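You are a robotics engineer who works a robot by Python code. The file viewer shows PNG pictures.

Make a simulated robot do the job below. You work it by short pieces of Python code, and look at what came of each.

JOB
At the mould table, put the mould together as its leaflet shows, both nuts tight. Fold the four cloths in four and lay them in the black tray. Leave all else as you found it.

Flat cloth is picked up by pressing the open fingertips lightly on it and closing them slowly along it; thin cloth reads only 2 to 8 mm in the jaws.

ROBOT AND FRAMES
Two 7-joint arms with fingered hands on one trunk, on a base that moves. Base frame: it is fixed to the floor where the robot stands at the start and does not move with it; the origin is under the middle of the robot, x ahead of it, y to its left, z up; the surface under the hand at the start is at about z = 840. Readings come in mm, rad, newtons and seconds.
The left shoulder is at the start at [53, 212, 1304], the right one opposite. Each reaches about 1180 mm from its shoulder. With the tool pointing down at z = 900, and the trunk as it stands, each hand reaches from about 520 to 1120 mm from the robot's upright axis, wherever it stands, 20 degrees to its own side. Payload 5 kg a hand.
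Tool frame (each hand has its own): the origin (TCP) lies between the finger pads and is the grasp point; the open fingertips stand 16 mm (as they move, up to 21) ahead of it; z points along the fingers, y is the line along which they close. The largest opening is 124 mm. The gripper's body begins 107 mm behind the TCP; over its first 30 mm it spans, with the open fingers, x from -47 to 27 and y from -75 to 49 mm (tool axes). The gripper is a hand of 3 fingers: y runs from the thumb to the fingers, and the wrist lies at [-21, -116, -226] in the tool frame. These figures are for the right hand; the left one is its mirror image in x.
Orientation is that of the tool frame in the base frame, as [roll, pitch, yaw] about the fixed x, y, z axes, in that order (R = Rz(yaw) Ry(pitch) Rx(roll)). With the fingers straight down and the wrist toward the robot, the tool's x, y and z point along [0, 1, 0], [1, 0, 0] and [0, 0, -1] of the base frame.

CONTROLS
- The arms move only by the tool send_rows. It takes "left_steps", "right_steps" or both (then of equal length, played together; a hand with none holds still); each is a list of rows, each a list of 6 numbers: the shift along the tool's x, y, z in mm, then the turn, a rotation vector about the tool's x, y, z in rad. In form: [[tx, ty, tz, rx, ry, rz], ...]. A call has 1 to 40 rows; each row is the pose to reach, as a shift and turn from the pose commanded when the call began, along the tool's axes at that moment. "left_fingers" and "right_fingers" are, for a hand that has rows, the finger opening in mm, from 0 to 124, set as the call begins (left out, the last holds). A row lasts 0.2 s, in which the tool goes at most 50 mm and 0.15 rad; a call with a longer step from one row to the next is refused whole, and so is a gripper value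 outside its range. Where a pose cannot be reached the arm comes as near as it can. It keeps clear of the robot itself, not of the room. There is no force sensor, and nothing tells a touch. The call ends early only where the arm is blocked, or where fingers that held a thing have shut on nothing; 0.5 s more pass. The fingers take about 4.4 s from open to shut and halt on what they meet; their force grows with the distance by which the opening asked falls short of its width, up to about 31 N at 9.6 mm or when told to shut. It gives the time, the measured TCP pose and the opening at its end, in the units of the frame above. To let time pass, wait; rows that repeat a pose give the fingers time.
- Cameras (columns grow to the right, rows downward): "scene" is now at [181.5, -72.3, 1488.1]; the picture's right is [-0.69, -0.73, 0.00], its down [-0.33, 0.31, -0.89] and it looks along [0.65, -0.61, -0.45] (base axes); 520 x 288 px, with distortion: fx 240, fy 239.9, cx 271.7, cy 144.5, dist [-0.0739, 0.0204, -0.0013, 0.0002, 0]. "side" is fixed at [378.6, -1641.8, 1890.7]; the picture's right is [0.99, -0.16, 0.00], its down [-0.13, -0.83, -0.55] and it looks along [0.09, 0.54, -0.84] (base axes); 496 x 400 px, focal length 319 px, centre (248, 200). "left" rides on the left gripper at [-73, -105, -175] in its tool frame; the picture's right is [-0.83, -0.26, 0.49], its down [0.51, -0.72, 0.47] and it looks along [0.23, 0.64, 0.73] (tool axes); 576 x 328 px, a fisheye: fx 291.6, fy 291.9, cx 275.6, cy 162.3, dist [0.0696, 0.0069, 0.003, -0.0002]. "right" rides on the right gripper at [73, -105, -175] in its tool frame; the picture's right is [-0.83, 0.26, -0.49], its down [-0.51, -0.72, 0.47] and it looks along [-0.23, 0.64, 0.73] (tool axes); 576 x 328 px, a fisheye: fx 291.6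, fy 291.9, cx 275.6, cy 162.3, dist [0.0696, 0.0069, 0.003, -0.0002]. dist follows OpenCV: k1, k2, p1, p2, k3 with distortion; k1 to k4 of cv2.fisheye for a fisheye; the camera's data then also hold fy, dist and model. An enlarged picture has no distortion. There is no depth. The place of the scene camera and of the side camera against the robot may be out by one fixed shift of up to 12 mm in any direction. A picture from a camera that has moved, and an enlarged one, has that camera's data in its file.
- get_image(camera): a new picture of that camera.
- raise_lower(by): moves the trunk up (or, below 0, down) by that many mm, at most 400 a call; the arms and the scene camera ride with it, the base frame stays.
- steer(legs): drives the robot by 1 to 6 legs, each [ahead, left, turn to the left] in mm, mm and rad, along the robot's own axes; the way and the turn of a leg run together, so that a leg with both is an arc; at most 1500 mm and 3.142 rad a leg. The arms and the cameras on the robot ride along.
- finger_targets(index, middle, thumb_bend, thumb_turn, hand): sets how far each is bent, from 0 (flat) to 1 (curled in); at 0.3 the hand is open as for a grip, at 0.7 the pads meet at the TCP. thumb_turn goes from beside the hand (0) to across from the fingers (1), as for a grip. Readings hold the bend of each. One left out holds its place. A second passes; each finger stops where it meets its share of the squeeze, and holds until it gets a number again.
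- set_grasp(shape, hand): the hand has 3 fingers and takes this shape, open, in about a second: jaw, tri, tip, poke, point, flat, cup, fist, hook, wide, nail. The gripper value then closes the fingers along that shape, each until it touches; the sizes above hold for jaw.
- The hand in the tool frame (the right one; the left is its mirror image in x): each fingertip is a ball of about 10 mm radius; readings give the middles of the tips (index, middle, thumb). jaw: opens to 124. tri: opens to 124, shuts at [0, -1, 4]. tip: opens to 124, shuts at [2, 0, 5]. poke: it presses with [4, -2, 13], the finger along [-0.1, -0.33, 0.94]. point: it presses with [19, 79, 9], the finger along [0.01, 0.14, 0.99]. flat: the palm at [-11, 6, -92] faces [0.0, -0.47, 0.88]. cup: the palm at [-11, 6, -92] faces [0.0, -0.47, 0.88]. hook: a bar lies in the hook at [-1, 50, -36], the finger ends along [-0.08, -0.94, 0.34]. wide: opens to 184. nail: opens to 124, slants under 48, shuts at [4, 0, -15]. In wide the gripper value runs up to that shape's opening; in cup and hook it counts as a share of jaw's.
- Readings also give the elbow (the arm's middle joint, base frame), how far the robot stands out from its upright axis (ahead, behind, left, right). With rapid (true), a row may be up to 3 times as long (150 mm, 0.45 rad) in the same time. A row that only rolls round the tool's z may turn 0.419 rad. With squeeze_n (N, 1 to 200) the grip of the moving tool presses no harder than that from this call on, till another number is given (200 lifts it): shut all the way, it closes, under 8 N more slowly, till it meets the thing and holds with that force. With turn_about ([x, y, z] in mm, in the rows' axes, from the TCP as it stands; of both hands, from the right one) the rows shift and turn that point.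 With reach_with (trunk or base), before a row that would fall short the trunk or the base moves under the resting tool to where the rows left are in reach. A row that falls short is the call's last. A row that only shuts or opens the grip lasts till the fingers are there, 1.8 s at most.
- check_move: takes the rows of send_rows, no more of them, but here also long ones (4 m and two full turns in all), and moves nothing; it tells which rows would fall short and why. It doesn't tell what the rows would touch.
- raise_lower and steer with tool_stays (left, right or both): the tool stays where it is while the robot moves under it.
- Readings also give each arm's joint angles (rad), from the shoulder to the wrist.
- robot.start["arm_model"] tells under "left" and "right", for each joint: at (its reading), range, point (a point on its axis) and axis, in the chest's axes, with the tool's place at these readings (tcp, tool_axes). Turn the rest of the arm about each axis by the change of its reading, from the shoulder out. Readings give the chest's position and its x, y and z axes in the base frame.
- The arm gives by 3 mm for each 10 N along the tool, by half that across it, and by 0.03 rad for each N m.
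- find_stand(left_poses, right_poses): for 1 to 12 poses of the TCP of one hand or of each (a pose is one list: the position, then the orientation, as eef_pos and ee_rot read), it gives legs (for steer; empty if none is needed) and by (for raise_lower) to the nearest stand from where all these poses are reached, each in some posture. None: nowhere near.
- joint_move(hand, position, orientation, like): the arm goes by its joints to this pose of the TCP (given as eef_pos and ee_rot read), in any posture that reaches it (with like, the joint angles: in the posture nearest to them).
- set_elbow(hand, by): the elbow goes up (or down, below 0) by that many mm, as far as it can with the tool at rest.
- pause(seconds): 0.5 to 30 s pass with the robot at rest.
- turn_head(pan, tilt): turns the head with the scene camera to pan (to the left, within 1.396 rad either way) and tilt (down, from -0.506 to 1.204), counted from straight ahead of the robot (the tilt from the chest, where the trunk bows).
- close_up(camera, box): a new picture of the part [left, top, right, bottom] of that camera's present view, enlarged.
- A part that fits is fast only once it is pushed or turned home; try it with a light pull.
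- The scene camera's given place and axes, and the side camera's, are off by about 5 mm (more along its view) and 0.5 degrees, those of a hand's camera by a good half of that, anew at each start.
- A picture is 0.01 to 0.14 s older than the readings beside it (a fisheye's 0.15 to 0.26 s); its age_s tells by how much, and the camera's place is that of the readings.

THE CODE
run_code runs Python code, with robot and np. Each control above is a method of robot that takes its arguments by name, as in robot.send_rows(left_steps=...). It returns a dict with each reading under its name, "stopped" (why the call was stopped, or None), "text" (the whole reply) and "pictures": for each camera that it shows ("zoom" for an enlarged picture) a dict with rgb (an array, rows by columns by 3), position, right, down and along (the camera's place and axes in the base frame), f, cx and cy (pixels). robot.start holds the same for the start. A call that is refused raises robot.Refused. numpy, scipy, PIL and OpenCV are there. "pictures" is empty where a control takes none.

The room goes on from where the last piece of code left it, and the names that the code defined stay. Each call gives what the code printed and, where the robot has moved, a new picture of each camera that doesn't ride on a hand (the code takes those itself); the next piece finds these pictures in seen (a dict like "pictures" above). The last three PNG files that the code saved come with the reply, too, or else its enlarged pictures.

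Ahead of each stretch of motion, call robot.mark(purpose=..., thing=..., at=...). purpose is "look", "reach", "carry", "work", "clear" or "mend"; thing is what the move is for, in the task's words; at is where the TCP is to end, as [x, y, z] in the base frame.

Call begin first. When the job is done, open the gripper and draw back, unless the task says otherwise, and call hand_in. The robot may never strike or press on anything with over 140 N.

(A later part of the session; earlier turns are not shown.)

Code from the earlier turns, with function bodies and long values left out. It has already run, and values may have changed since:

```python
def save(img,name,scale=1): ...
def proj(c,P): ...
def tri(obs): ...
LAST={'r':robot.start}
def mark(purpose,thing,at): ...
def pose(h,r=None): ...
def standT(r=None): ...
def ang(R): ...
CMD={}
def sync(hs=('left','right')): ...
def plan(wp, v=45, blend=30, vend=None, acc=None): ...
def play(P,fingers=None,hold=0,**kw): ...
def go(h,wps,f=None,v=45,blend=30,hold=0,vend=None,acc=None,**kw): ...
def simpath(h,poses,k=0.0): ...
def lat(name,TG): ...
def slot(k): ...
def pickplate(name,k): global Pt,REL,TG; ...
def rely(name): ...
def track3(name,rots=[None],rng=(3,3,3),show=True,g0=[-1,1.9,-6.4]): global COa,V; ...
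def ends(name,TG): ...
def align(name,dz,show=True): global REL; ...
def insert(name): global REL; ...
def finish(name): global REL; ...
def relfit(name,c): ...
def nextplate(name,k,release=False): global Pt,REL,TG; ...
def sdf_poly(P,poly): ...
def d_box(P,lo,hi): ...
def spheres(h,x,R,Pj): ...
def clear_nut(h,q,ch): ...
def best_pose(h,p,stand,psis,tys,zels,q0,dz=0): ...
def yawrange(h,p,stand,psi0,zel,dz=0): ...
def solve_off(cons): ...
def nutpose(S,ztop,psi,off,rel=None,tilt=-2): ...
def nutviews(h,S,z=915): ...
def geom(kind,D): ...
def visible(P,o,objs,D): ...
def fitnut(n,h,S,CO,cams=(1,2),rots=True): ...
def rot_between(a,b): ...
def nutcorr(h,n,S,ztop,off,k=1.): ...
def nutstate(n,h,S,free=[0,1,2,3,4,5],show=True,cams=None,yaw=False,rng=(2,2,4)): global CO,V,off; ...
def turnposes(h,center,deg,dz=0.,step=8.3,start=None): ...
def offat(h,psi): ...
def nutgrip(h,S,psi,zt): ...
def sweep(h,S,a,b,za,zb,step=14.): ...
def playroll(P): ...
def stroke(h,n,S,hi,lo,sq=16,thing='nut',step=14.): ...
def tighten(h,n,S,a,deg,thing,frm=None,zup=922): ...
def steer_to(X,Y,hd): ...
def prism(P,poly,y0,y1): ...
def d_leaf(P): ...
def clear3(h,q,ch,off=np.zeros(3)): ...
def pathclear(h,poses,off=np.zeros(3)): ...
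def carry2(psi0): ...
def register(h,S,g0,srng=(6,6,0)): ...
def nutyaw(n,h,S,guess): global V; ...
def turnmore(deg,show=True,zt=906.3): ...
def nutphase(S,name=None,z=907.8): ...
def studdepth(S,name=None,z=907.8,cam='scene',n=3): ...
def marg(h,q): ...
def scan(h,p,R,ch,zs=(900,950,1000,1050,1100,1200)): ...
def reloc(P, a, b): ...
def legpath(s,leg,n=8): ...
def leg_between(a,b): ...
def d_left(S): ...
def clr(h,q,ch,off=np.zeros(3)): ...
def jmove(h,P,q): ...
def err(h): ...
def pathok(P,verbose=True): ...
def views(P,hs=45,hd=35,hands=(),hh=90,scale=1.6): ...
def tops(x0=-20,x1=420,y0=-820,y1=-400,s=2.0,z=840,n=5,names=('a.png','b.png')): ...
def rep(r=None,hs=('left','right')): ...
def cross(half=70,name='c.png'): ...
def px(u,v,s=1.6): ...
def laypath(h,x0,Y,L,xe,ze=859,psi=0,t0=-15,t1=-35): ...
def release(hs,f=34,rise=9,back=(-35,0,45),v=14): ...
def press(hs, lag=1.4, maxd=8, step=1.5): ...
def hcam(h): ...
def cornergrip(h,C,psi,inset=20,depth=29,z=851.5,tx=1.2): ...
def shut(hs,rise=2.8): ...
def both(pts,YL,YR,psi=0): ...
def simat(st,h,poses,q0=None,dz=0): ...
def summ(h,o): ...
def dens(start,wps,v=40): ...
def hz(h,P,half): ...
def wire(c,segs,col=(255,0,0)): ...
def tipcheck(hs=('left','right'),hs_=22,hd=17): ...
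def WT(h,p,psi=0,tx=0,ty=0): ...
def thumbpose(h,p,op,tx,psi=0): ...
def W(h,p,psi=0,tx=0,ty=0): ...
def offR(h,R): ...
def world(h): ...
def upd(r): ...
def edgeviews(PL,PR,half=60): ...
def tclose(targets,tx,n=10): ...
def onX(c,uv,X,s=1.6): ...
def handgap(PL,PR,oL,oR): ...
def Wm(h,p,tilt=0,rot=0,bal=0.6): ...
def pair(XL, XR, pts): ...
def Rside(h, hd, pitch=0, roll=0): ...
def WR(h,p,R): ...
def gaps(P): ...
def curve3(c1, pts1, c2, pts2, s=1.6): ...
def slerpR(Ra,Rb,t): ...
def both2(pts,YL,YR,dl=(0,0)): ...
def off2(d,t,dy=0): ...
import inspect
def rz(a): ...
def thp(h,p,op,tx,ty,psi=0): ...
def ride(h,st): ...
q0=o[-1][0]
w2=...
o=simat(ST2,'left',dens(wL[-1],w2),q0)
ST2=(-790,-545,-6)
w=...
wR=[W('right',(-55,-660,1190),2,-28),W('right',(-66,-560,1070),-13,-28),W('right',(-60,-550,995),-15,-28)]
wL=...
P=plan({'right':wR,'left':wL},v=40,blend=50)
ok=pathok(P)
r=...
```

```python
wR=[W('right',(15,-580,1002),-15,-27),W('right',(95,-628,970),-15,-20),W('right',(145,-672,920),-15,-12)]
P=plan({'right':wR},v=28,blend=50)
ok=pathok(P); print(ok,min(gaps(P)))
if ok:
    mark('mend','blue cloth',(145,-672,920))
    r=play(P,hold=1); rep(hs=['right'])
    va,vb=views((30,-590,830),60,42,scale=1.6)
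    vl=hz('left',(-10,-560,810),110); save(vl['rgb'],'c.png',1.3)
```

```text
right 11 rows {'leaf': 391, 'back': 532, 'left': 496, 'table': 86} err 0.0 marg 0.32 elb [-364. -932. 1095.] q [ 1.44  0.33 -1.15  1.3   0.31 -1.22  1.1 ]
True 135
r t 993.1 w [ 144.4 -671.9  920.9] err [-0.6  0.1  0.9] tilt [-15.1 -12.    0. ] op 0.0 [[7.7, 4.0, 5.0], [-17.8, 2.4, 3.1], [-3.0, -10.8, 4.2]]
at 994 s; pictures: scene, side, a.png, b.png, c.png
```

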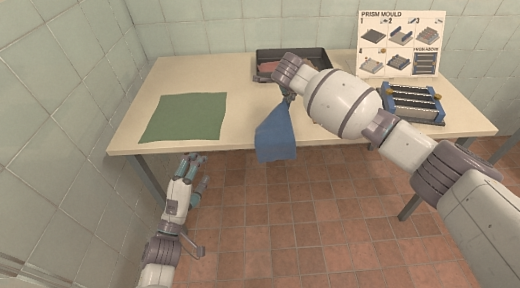

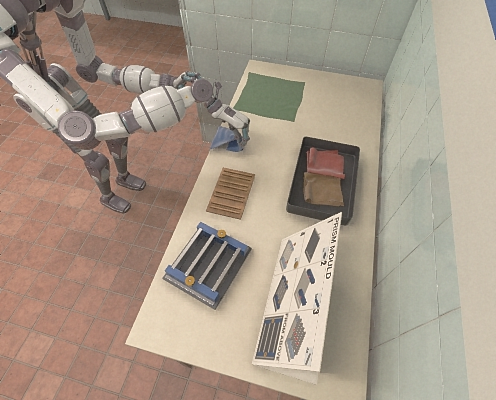

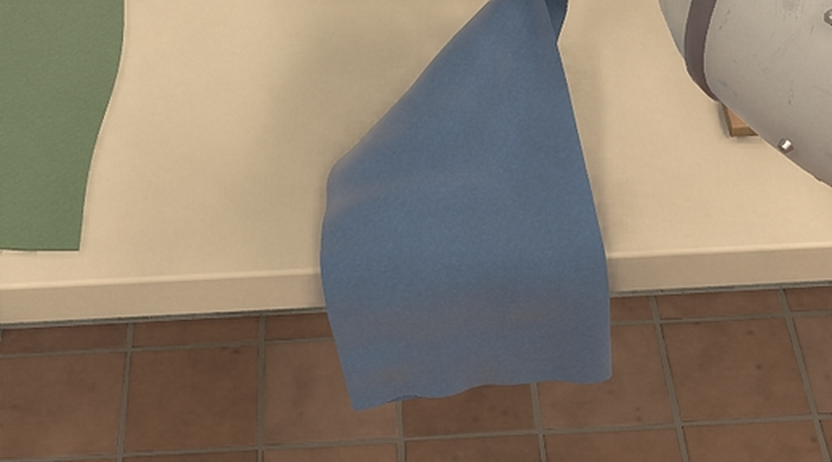

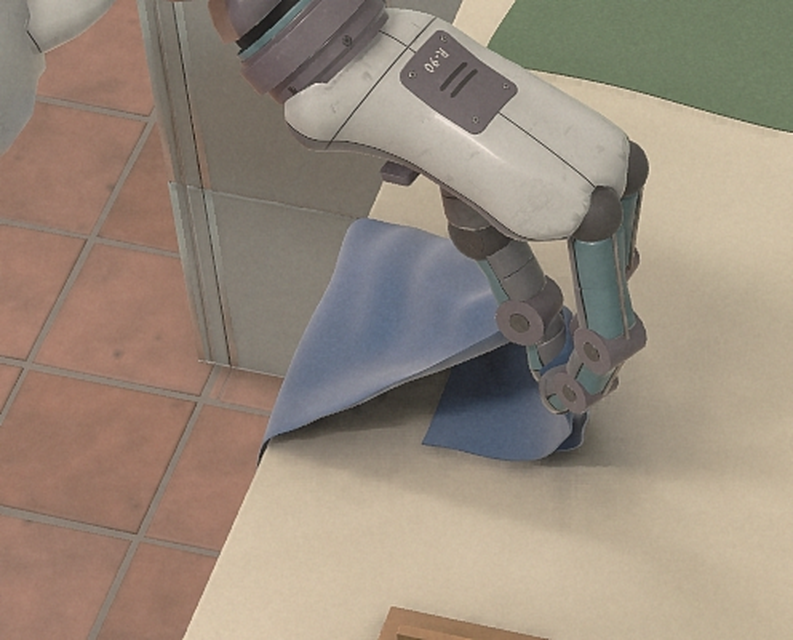

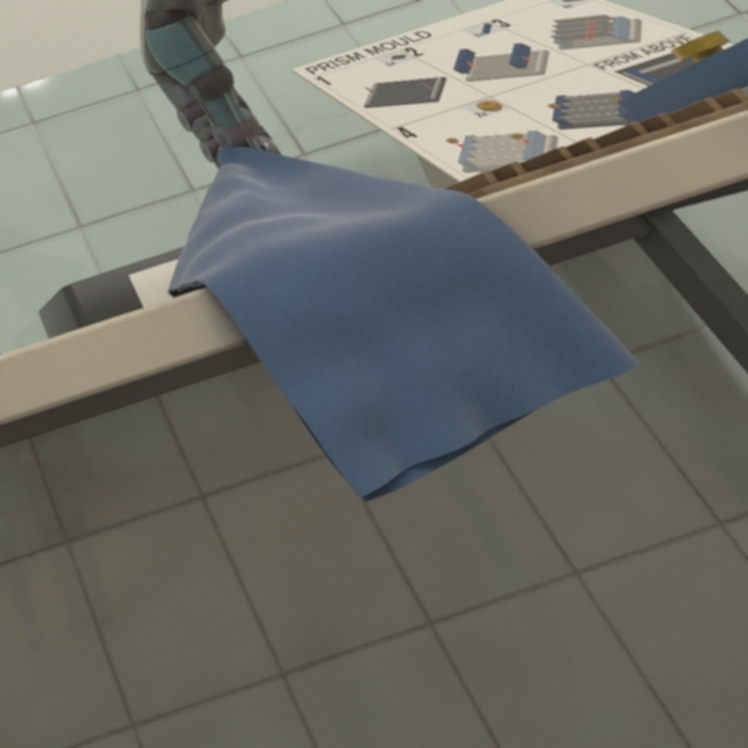

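```python
print('C',tri([(va,px(354,410)),(vl,px(365,499,1.3))]))
print('F',tri([(va,px(610,378)),(vl,px(638,364,1.3))]))
print(onX(va,(354,410),-10),onX(va,(610,378),-10),onX(va,(322,268),-2),onX(va,(607,253),-2))
```

```text
C (array([ -14.96, -550.3 ,  737.21]), array([0.27, 0.27]))
F (array([ -11.04, -693.51,  748.6 ]), array([0.38, 0.38]))
[ -10. -550.  731.] [ -10. -694.  747.] [  -2. -539.  839.] [  -2. -688.  839.]
at 994 s; pictures: none, as the robot has not moved
```

```python
P=plan({'right':[W('right',(185,-686,902),-15,-5),W('right',(214,-694,888),-15,2)]},v=22,blend=30)
mark('mend','blue cloth',(214,-694,888))
r=play(P,hold=1); rep(hs=['right'])
va,vb=views((80,-610,830),60,42,scale=1.6)
vl=hz('left',(-10,-600,810),90); save(vl['rgb'],'c.png',1.3)
```

```text
r t 995.6 w [ 213.1 -693.5  888.2] err [-0.9  0.5  0.2] tilt [-14.9   2.    0.3] op 0.0 [[7.7, 4.0, 5.0], [-17.8, 2.4, 3.1], [-3.0, -10.8, 4.2]]
at 996 s; pictures: scene, side, a.png, b.png, c.png
```

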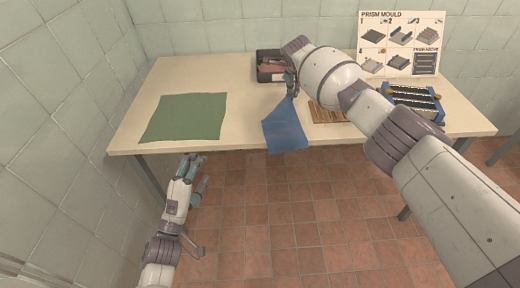

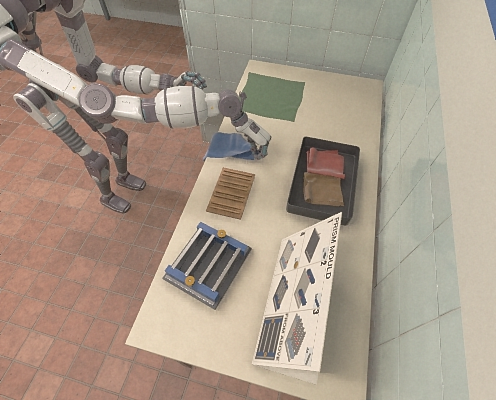

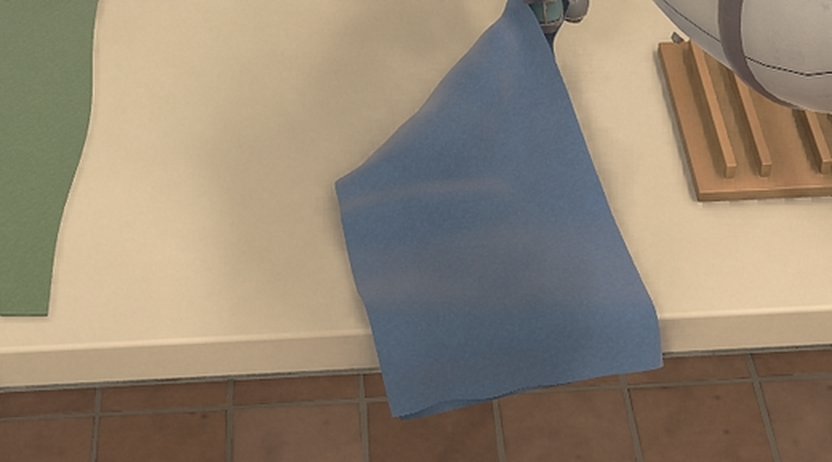

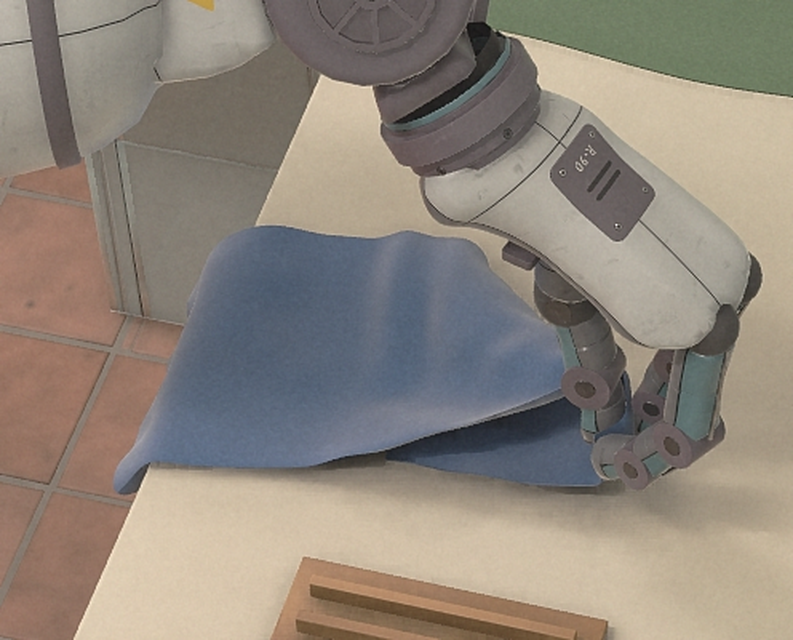

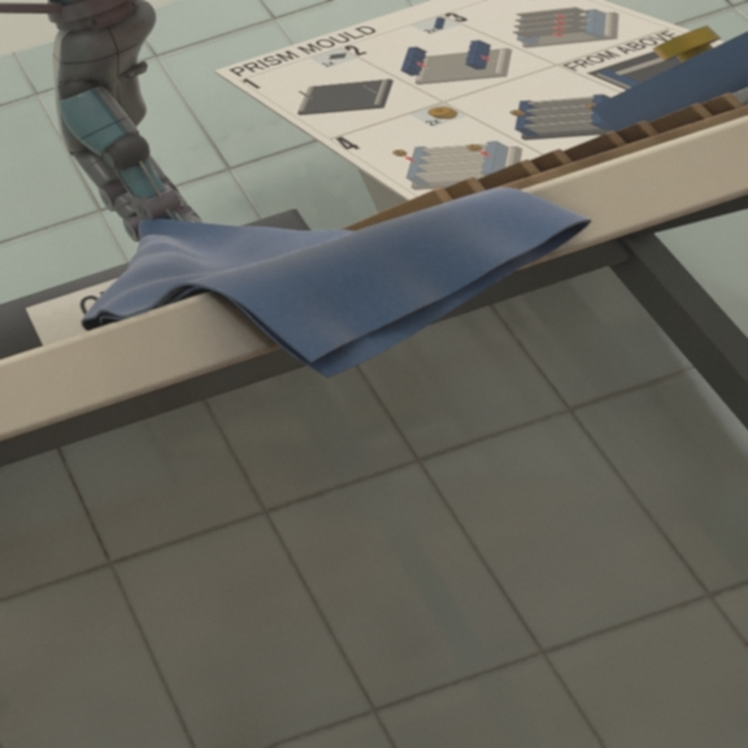

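```python
print('C top',tri([(va,px(393,416)),(vl,px(312,362,1.3))]))
print('C bot',tri([(va,px(410,418)),(vl,px(327,377,1.3))]))
print('F',tri([(va,px(662,366)),(vl,px(591,221,1.3)),(vb,px(120,491))]))
print(onX(va,(371,328),-2),onX(va,(656,308),-2))
```

```text
C top (array([ -27.7 , -590.45,  799.16]), array([0.35, 0.35]))
C bot (array([ -21.25, -598.2 ,  791.21]), array([2.23, 2.23]))
F (array([ -17.71, -733.07,  814.75]), array([0.91, 1.22, 0.88]))
[  -2. -581.  840.] [  -2. -730.  844.]
at 996 s; pictures: none, as the robot has not moved
```

```python
mark('clear','blue cloth',(225,-715,960))
r=play({'right':[W('right',(216,-695,888),-15,2),W('right',(220,-698,890),-15,2),W('right',(224,-702,894),-15,2)]},{'right':40})
r=go('right',[W('right',(228,-718,925),-13,0),W('right',(205,-722,975),-8,-10)],v=25)
rep(hs=['right'])
va,vb=views((80,-640,850),60,42,scale=1.6)
wR=[W('right',(60,-730,985),0,-45,12),W('right',(-80,-735,925),0,-72,20),thp('right',(-95,-735,795),56,-76,20)]
wL=[W('left',(-135,-450,865),0,-76,-20),W('left',(-115,-540,845),0,-76,-20),thp('left',(-95,-585,790),56,-76,-20)]
P=plan({'right':wR,'left':wL},v=42,blend=50)
print(pathok(P),gaps(P))
```

```text
r t 998.9 w [ 203.7 -721.   975.1] err [-1.3  1.   0.1] tilt [-8.  -9.8  0. ] op 41.2 [[8.8, 29.9, 4.9], [-15.3, 30.4, 5.2], [-0.2, -31.7, 2.5]]
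right 14 rows {'leaf': 343, 'back': 481, 'left': 693, 'table': 111} err 0.0 marg 0.3 elb [-739. -721.  826.] q [ 0.33 -0.11  0.17  1.58 -0.96  0.73  1.07]
left 14 rows {'leaf': 653, 'back': 826, 'left': 310, 'table': 999} err 0.0 marg 0.18 elb [-750. -443.  836.] q [ 0.24 -0.22  0.01  1.63 -0.62  0.53  0.53]
True [257, 257, 257, 257, 257, 247, 229, 212, 199, 186, 152, 121, 99, 91]
at 999 s; pictures: scene, side, a.png, b.png
```

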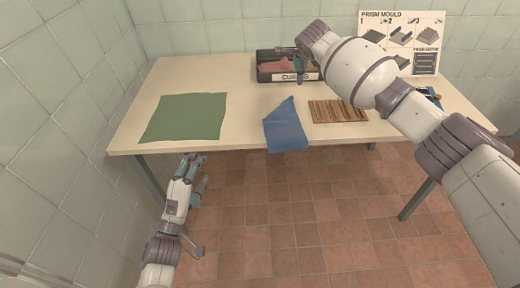

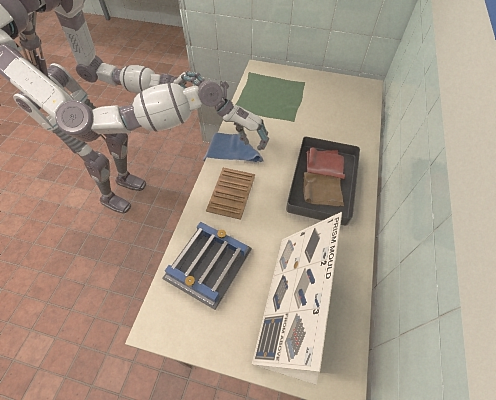

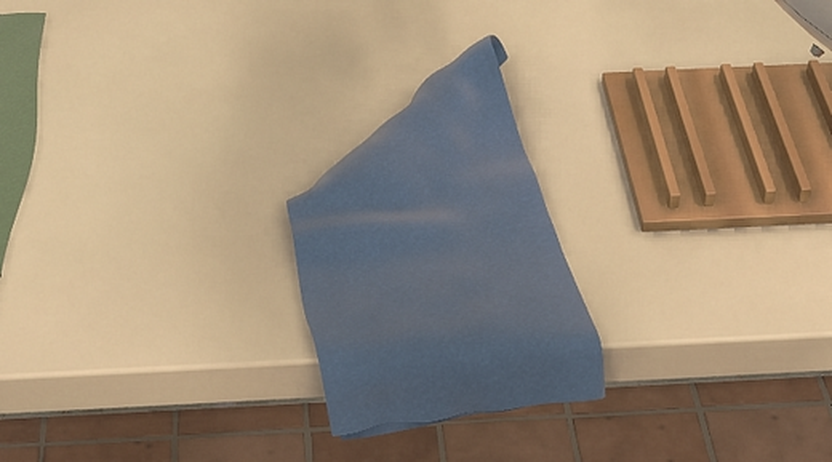

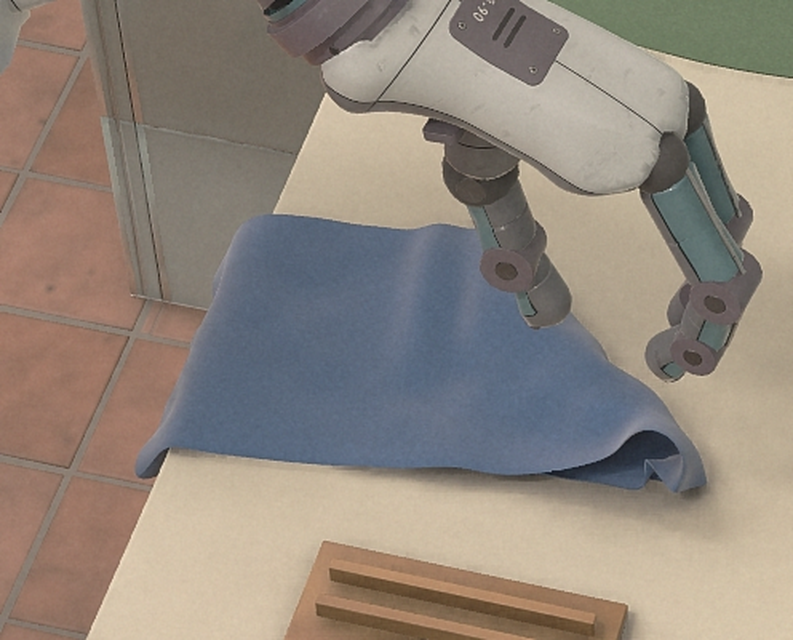

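```python
def edgeplan(YL,YR,ty,tx=-76):
    wR=[W('right',(60,-730,985),0,-45,ty*.6),W('right',(-80,YR-18,925),0,-72,ty),thp('right',(-90,YR-8,795),56,tx,ty)]
    wL=[W('left',(-135,-450,865),0,tx,-ty),W('left',(-115,-550,845),0,tx,-ty),thp('left',(-90,YL+10,785),56,tx,-ty)]
    w2R=[thp('right',(-14,YR,792),56,tx,ty),thp('right',(-16,YR,833),-6,tx,ty),W('right',(-15,YR,885),0,-62,ty),W('right',(40,YR,990),0,-35,ty),W('right',(150,YR,1100),0,-18,ty),W('right',(220,YR,1190),0,-12,ty)]
    w2L=[thp('left',(-10,YL,778),56,tx,-ty),thp('left',(-28,YL,833),-6,tx,-ty),W('left',(-25,YL,885),0,-62,-ty),W('left',(30,YL,990),0,-35,-ty),W('left',(145,YL,1100),0,-18,-ty),W('left',(220,YL,1190),0,-12,-ty)]
    return wR,wL,w2R,w2L
for ty in (20,26):
    wR,wL,w2R,w2L=edgeplan(-611,-715,ty)
    P=plan({'right':wR+w2R,'left':wL+w2L},v=42,blend=10)
    print(ty,pathok(P),gaps(P))
    o=simpath('left',P['left']); print(np.array([q for q,e,Pj in o]).round(2)[12::2])
```

```text
right 29 rows {'leaf': 344, 'back': 453, 'left': 693, 'table': 90} err 0.0 marg 0.27 elb [-344. -993. 1346.] q [ 2.03  0.46 -1.61  1.06  1.49 -0.71  0.64]
left 29 rows {'leaf': 507, 'back': 454, 'left': 288, 'table': 120} err 0.0 marg 0.15 elb [-267. -347. 1132.] q [ 1.5   0.12 -0.4   1.2   0.39 -1.31  0.57]
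20 True [257, 257, 257, 257, 257, 246, 224, 203, 186, 164, 123, 84, 60, 51, 45, 45, 44, 43, 43, 43, 43, 43, 43, 43, 43, 43, 43, 43, 43]
[[ 0.28 -0.25  0.02  1.56 -0.62  0.55  0.5 ]
 [ 0.4  -0.25  0.04  1.45 -0.62  0.54  0.49]
 [ 0.36 -0.13 -0.13  1.7  -0.66  0.12  0.69]
 [ 0.52  0.14 -0.38  1.85 -0.47 -0.45  0.84]
 [ 0.74  0.25 -0.47  1.89 -0.13 -0.87  0.78]
 [ 0.96  0.24 -0.46  1.78  0.1  -1.09  0.73]
 [ 1.18  0.2  -0.43  1.58  0.26 -1.24  0.67]
 [ 1.37  0.16 -0.41  1.36  0.35 -1.3   0.61]
 [ 1.5   0.12 -0.4   1.2   0.39 -1.31  0.57]]
right 29 rows {'leaf': 343, 'back': 453, 'left': 694, 'table': 85} err 0.0 marg 0.43 elb [-350. -989. 1396.] q [ 2.17  0.45 -1.94  1.04  1.93 -0.5   0.5 ]
left 29 rows {'leaf': 510, 'back': 454, 'left': 225, 'table': 116} err 0.0 marg 0.24 elb [-264. -294. 1146.] q [ 1.53  0.25 -0.57  1.21  0.61 -1.19  0.7 ]
26 True [257, 257, 257, 257, 257, 257, 245, 225, 214, 197, 167, 130, 102, 93, 86, 85, 84, 83, 83, 83, 83, 83, 83, 82, 82, 82, 82, 82, 82]
[[ 0.29 -0.15 -0.03  1.57 -0.6   0.55  0.6 ]
 [ 0.43 -0.16 -0.01  1.41 -0.59  0.57  0.59]
 [ 0.38 -0.05 -0.16  1.67 -0.63  0.18  0.79]
 [ 0.54  0.24 -0.43  1.83 -0.45 -0.37  0.98]
 [ 0.79  0.38 -0.57  1.88 -0.08 -0.76  0.97]
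 [ 1.01  0.39 -0.59  1.78  0.21 -0.97  0.91]
 [ 1.23  0.35 -0.59  1.59  0.43 -1.1   0.84]
 [ 1.41  0.29 -0.58  1.37  0.55 -1.17  0.76]
 [ 1.53  0.25 -0.57  1.21  0.61 -1.19  0.7 ]]
at 999 s; pictures: scene, side
```

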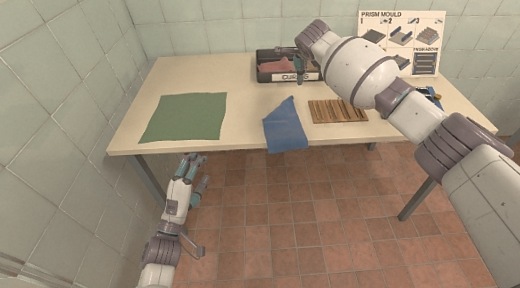

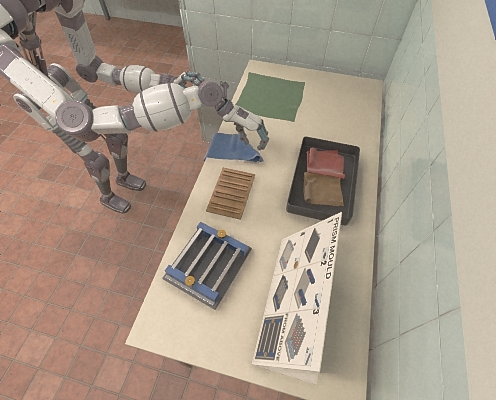

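```python
wR,wL,w2R,w2L=edgeplan(-611,-715,20)
wR[-1]=thp('right',(-62,-717,790),56,-76,20); wL[-1]=thp('left',(-66,-608,778),56,-76,-20)
wR.insert(2,thp('right',(-95,-724,815),56,-76,20)); wL.insert(2,thp('left',(-95,-590,785),56,-76,-20))
P=plan({'right':wR,'left':wL},v=40,blend=40)
ok=pathok(P); print(ok,min(gaps(P)))
if ok:
    mark('reach','blue cloth',(-70,-660,825))
    r=play(P,{'right':56},hold=1); rep()
    va,vb=views((-25,-660,810),45,30,scale=1.6)
    vl=hz('left',(-25,-610,805),75); vr=hz('right',(-20,-715,812),75); save(np.hstack([vl['rgb'],vr['rgb']]),'c.png',1.0)
```

```text
right 15 rows {'leaf': 343, 'back': 480, 'left': 693, 'table': 114} err 0.0 marg 0.27 elb [-708. -712.  830.] q [ 0.39 -0.13  0.16  1.5  -0.97  0.73  1.03]
left 15 rows {'leaf': 616, 'back': 797, 'left': 310, 'table': 999} err 0.0 marg 0.15 elb [-718. -461.  839.] q [ 0.31 -0.25  0.03  1.52 -0.62  0.56  0.49]
True 50
l t 1004.6 w [ -61.  -606.1  817.2] err [-1.2  0.7  0.6] tilt [-19.4 -77.   -1.1] op 53.9 [[-8.8, 37.2, 4.5], [16.1, 37.5, 4.4], [0.3, -38.5, 3.3]]
r t 1004.6 w [ -56.5 -717.8  829.3] err [-0.7  0.4  0.7] tilt [ 19.7 -76.9   1.1] op 54.7 [[8.2, 37.9, 5.0], [-16.4, 37.9, 5.1], [0.3, -38.4, 3.3]]
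at 1005 s; pictures: scene, side, a.png, b.png, c.png
```

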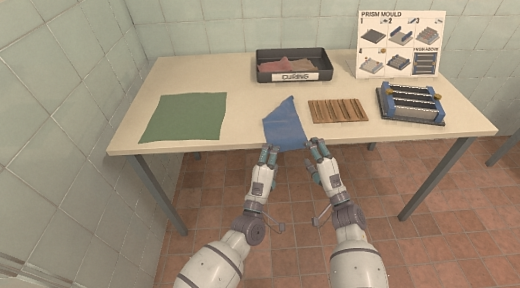

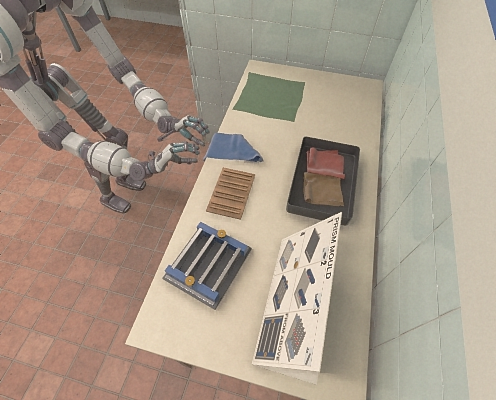

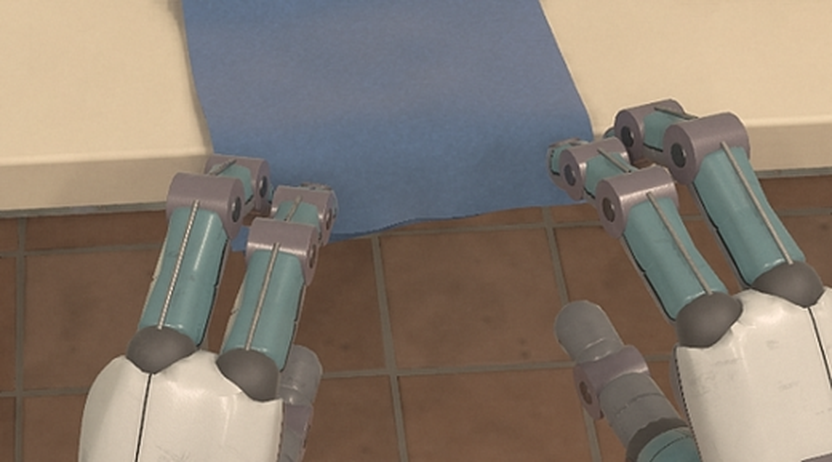

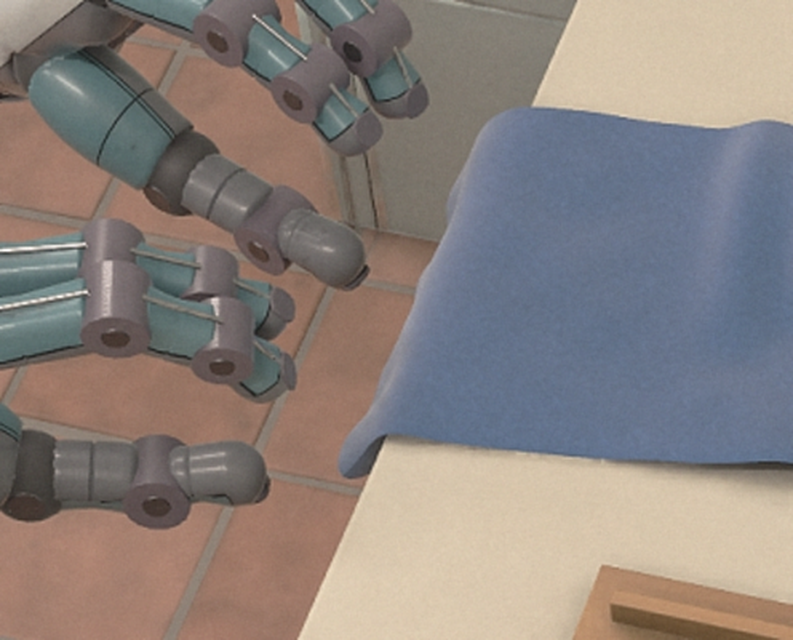

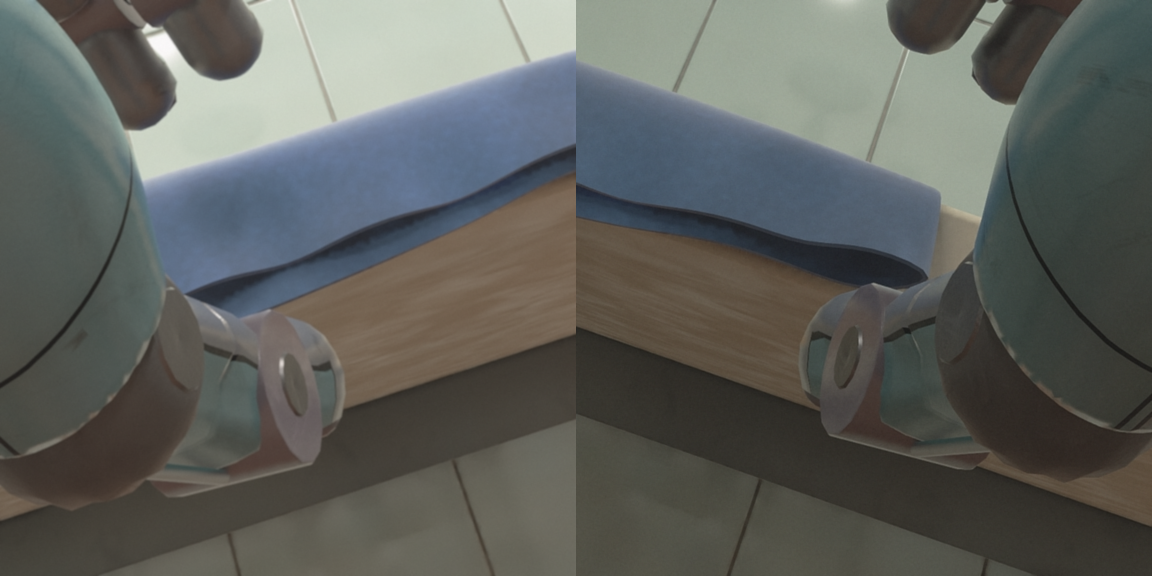

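```python
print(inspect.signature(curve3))
v1=hz('left',(-20,-675,810),95); v2=hz('right',(-20,-645,805),95)
save(v1['rgb'],'a.png',1.6); save(v2['rgb'],'b.png',1.6)
def thumbw(h):
    p,R=pose(h); return world(h)+R@np.array(LAST['r'][h+'_fingertips'][2])
print(thumbw('left').round(1),thumbw('right').round(1))
print('thumb seen', proj(vb,thumbw('left'))*1.6, proj(vb,thumbw('right'))*1.6, proj(va,thumbw('left'))*1.6, proj(va,thumbw('right'))*1.6)
```

```text
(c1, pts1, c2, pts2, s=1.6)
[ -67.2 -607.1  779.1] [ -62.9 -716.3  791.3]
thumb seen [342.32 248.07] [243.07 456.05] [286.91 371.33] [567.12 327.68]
at 1005 s; pictures: a.png, b.png
```

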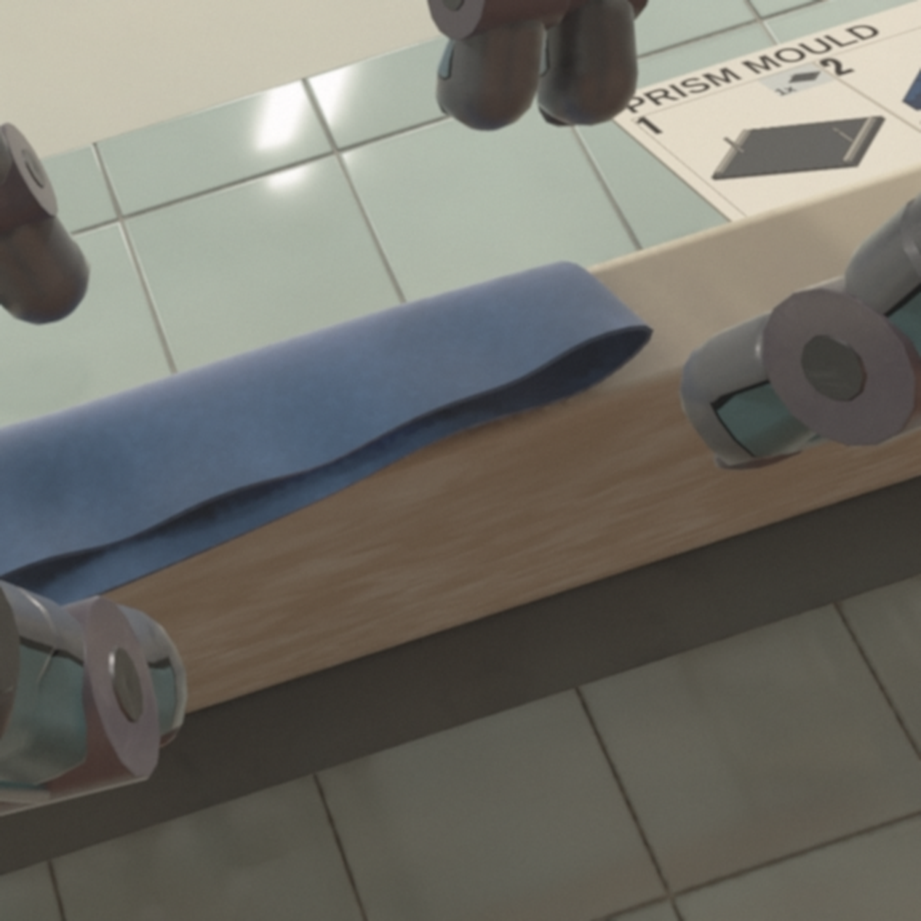

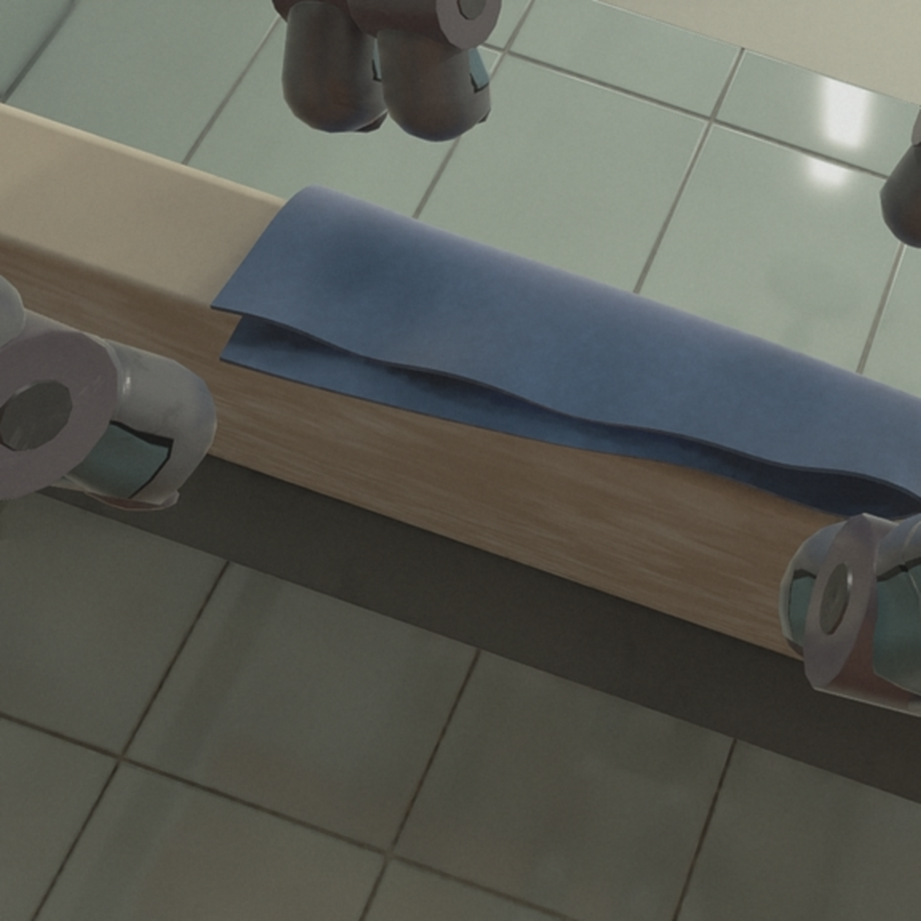

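```python
lo1=[(62,604),(170,568),(280,521),(400,463),(460,432),(520,413),(580,392),(625,363),(651,332)]
lo2=[(220,357),(330,386),(450,417),(570,446),(680,466),(750,486),(820,508),(860,512)]
print(curve3(v1,lo1,v2,lo2))
up1=[(5,577),(100,549),(230,492),(330,462),(450,403),(520,380),(600,336),(640,325)]
up2=[(212,306),(270,320),(370,360),(470,380),(570,415),(680,433),(780,465),(870,474),(918,497)]
print(curve3(v1,up1,v2,up2))
print([onX(v1,p,-2.5) for p in [(660,372),(900,297),(600,268)]],[onX(v2,p,-2.5) for p in [(10,236),(205,303),(10,106)]])
print([onX(v2,(220,357),x) for x in (-12,-18,-24)],[onX(v2,(212,306),x) for x in (-24,-28)],[onX(v1,(651,332),x) for x in (-16,-20)])
```

```text
(62, 604) [ -37.7 -598.5  797.9] [0. 0.]
(170, 568) [ 183.4 -623.5  832.8] [0. 0.]
(280, 521) [ 298.3 -679.1  855. ] [0. 0.]
(400, 463) [  78.6 -691.2  823.2] [0. 0.]
(460, 432) [  10.3 -691.5  813.2] [0. 0.]
(520, 413) [  15.9 -707.5  814.2] [0.2 0.2]
(580, 392) [ -22.1 -708.   808. ] [0.9 0.9]
(625, 363) [ -47.7 -708.2  804.9] [0.2 0.2]
(651, 332) [-144.9 -671.4  787.8] [0. 0.]
[[ -37.69 -598.53  797.91]
 [ 183.42 -623.51  832.78]
 [ 298.31 -679.15  855.01]
 [  78.62 -691.25  823.18]
 [  10.32 -691.55  813.24]
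 [  15.88 -707.53  814.22]
 [ -22.12 -707.97  808.01]
 [ -47.73 -708.16  804.91]
 [-144.9  -671.39  787.77]]
(5, 577) [ -23.9 -588.4  808.4] [0. 0.]
(100, 549) [ -18.3 -607.6  808.7] [0. 0.]
(230, 492) [ -22.6 -635.6  810.4] [0. 0.]
(330, 462) [ 206.8 -694.8  854.7] [0. 0.]
(450, 403) [ 131.1 -725.6  845.4] [0. 0.]
(520, 380) [  78.2 -731.9  834.5] [0.3 0.3]
(600, 336) [  -4.  -724.5  820.4] [0. 0.]
(640, 325) [ -21.5 -725.7  816.6] [0.5 0.5]
[[ -23.86 -588.39  808.4 ]
 [ -18.31 -607.57  808.69]
 [ -22.65 -635.6   810.35]
 [ 206.81 -694.77  854.67]
 [ 131.06 -725.59  845.45]
 [  78.25 -731.9   834.53]
 [  -4.   -724.47  820.43]
 [ -21.46 -725.68  816.56]]
[array([  -2., -733.,  809.]), array([  -2., -787.,  808.]), array([  -2., -732.,  835.])] [array([  -2., -521.,  811.]), array([  -2., -567.,  811.]), array([  -2., -503.,  838.])]
[array([ -12., -581.,  800.]), array([ -18., -584.,  800.]), array([ -24., -587.,  799.])] [array([ -24., -580.,  808.]), array([ -28., -583.,  807.])] [array([ -16., -729.,  815.]), array([ -20., -728.,  814.])]
at 1005 s; pictures: none, as the robot has not moved
```

```python
TL=[(-30,-604,784),(-8,-603,785),(-11,-603,795),(-19,-603,806),(-25,-603,817),(-28,-603,826)]
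TR=[(-25,-717,792),(-3,-717,794),(-8,-717,799),(-13,-717,807),(-16,-715,817),(-17,-712,826)]
P={'left':[thp('left',p,56,-76,-20) for p in TL],'right':[thp('right',p,56,-76,20) for p in TR]}
P={h:[((CMD[h][0]+P[h][0][0])/2,P[h][0][1])]+P[h][:2]+[P[h][1]]+P[h][2:] for h in P}
mark('reach','blue cloth',(-15,-660,860))
r=play(P); rep(); print(thumbw('left').round(1),thumbw('right').round(1))
va,vb=views((-25,-660,825),45,30,scale=1.6)
v1=hz('left',(-20,-700,825),80); v2=hz('right',(-25,-610,825),80); save(np.hstack([v2['rgb'],v1['rgb']]),'c.png',1.2)
```

```text
l t 1006.6 w [ -22.3 -601.5  864.9] err [-0.5  0.3  0.3] tilt [-19.3 -76.8  -1. ] op 53.9 [[-8.8, 37.2, 4.5], [16.1, 37.5, 4.4], [0.2, -38.9, 2.8]]
r t 1006.6 w [ -11.9 -712.1  864.5] err [-1.2  1.1 -0.1] tilt [ 19.8 -76.8   1.1] op 54.9 [[8.2, 37.9, 5.0], [-16.4, 37.9, 5.1], [0.3, -38.4, 3.3]]
[ -29.1 -602.2  826.5] [ -18.4 -710.7  826.5]
at 1007 s; pictures: scene, side, a.png, b.png, c.png
```

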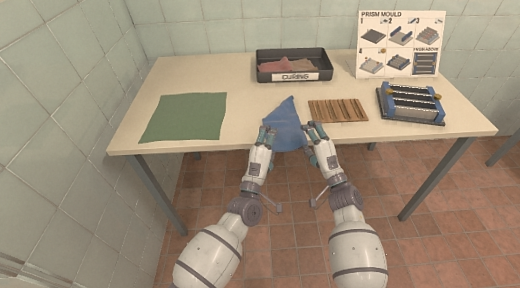

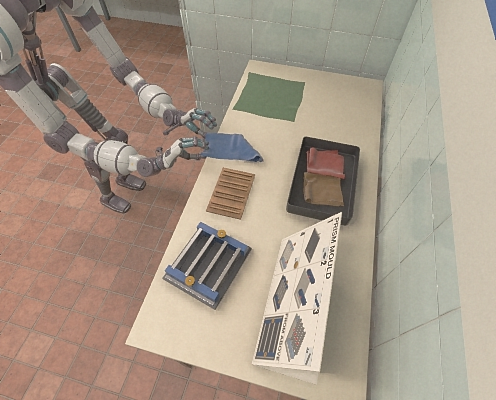

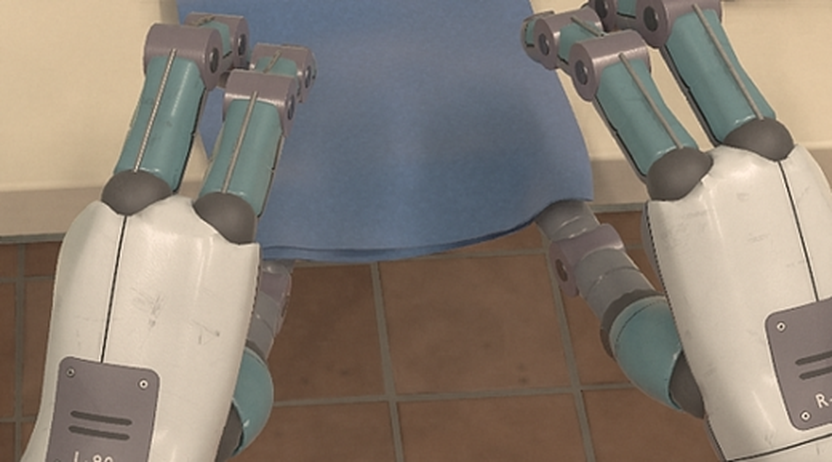

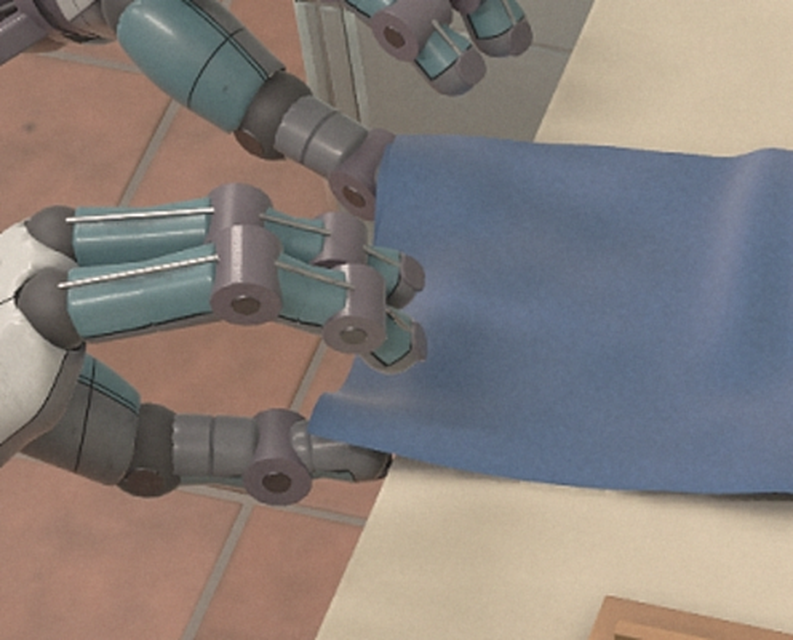

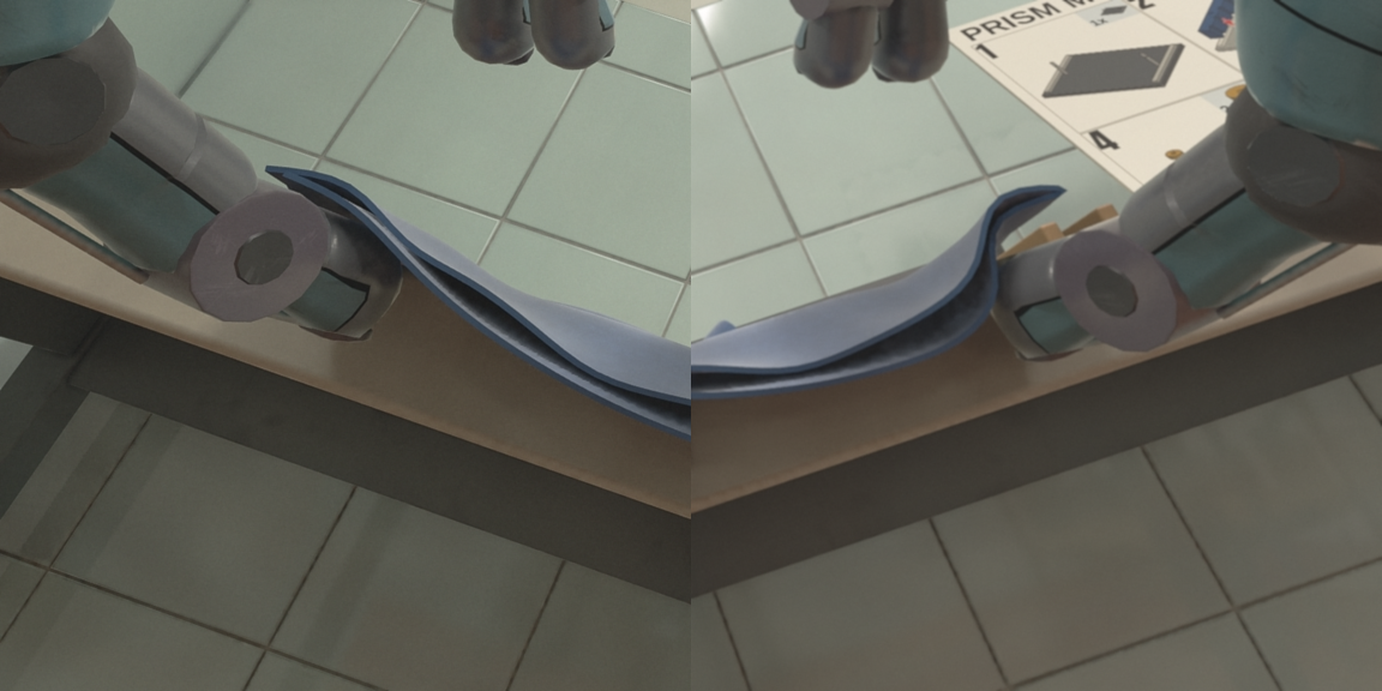

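```python
def tclose2(targets,tx,ty,n=10):
    P={}
    for h,p in targets.items():
        g=thp(h,p,-6,tx,ty if h=='right' else -ty); p0=CMD[h][0]; P[h]=[(p0+(g[0]-p0)*(i+1)/n,g[1]) for i in range(n)]
    r=play(P,{h:0 for h in targets}); rep(hs=list(targets))
    r=play({h:[CMD[h]] for h in targets}); rep(hs=list(targets)); return r
mark('reach','blue cloth',(-22,-657,842))
r=tclose2({'left':(-32,-603,834),'right':(-17,-711,834)},-76,20)
va,vb=views((-25,-660,835),45,30,scale=1.6)
v1=hz('left',(-20,-700,840),80); v2=hz('right',(-25,-610,840),80); save(np.hstack([v2['rgb'],v1['rgb']]),'c.png',1.2)
```

```text
l t 1009.1 w [ -34.2 -601.3  842.9] err [-1.   0.5  0.3] tilt [-19.3 -76.9  -1. ] op 0.0 [[-9.3, 6.3, 6.3], [16.4, 3.5, 6.0], [1.9, -13.4, 5.1]]
r t 1009.1 w [ -19.3 -711.5  843.8] err [-1.1  0.7  1.2] tilt [ 19.7 -76.9   1.1] op 0.0 [[9.4, 6.6, 6.9], [-16.1, 4.7, 7.3], [-0.6, -14.5, 5.7]]
l t 1010.0 w [ -34.2 -601.7  842.8] err [-0.9  0.1  0.2] tilt [-19.4 -76.9  -1.1] op 0.0 [[-7.8, 3.9, 4.7], [17.0, 0.0, 3.7], [1.9, -12.5, 4.0]]
r t 1010.0 w [ -19.4 -711.   845. ] err [-1.1  1.2  2.4] tilt [ 19.8 -77.1   1. ] op 0.0 [[8.6, 1.8, 5.8], [-19.3, 3.3, 5.9], [-3.1, -10.1, 4.5]]
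at 1010 s; pictures: scene, side, a.png, b.png, c.png
```

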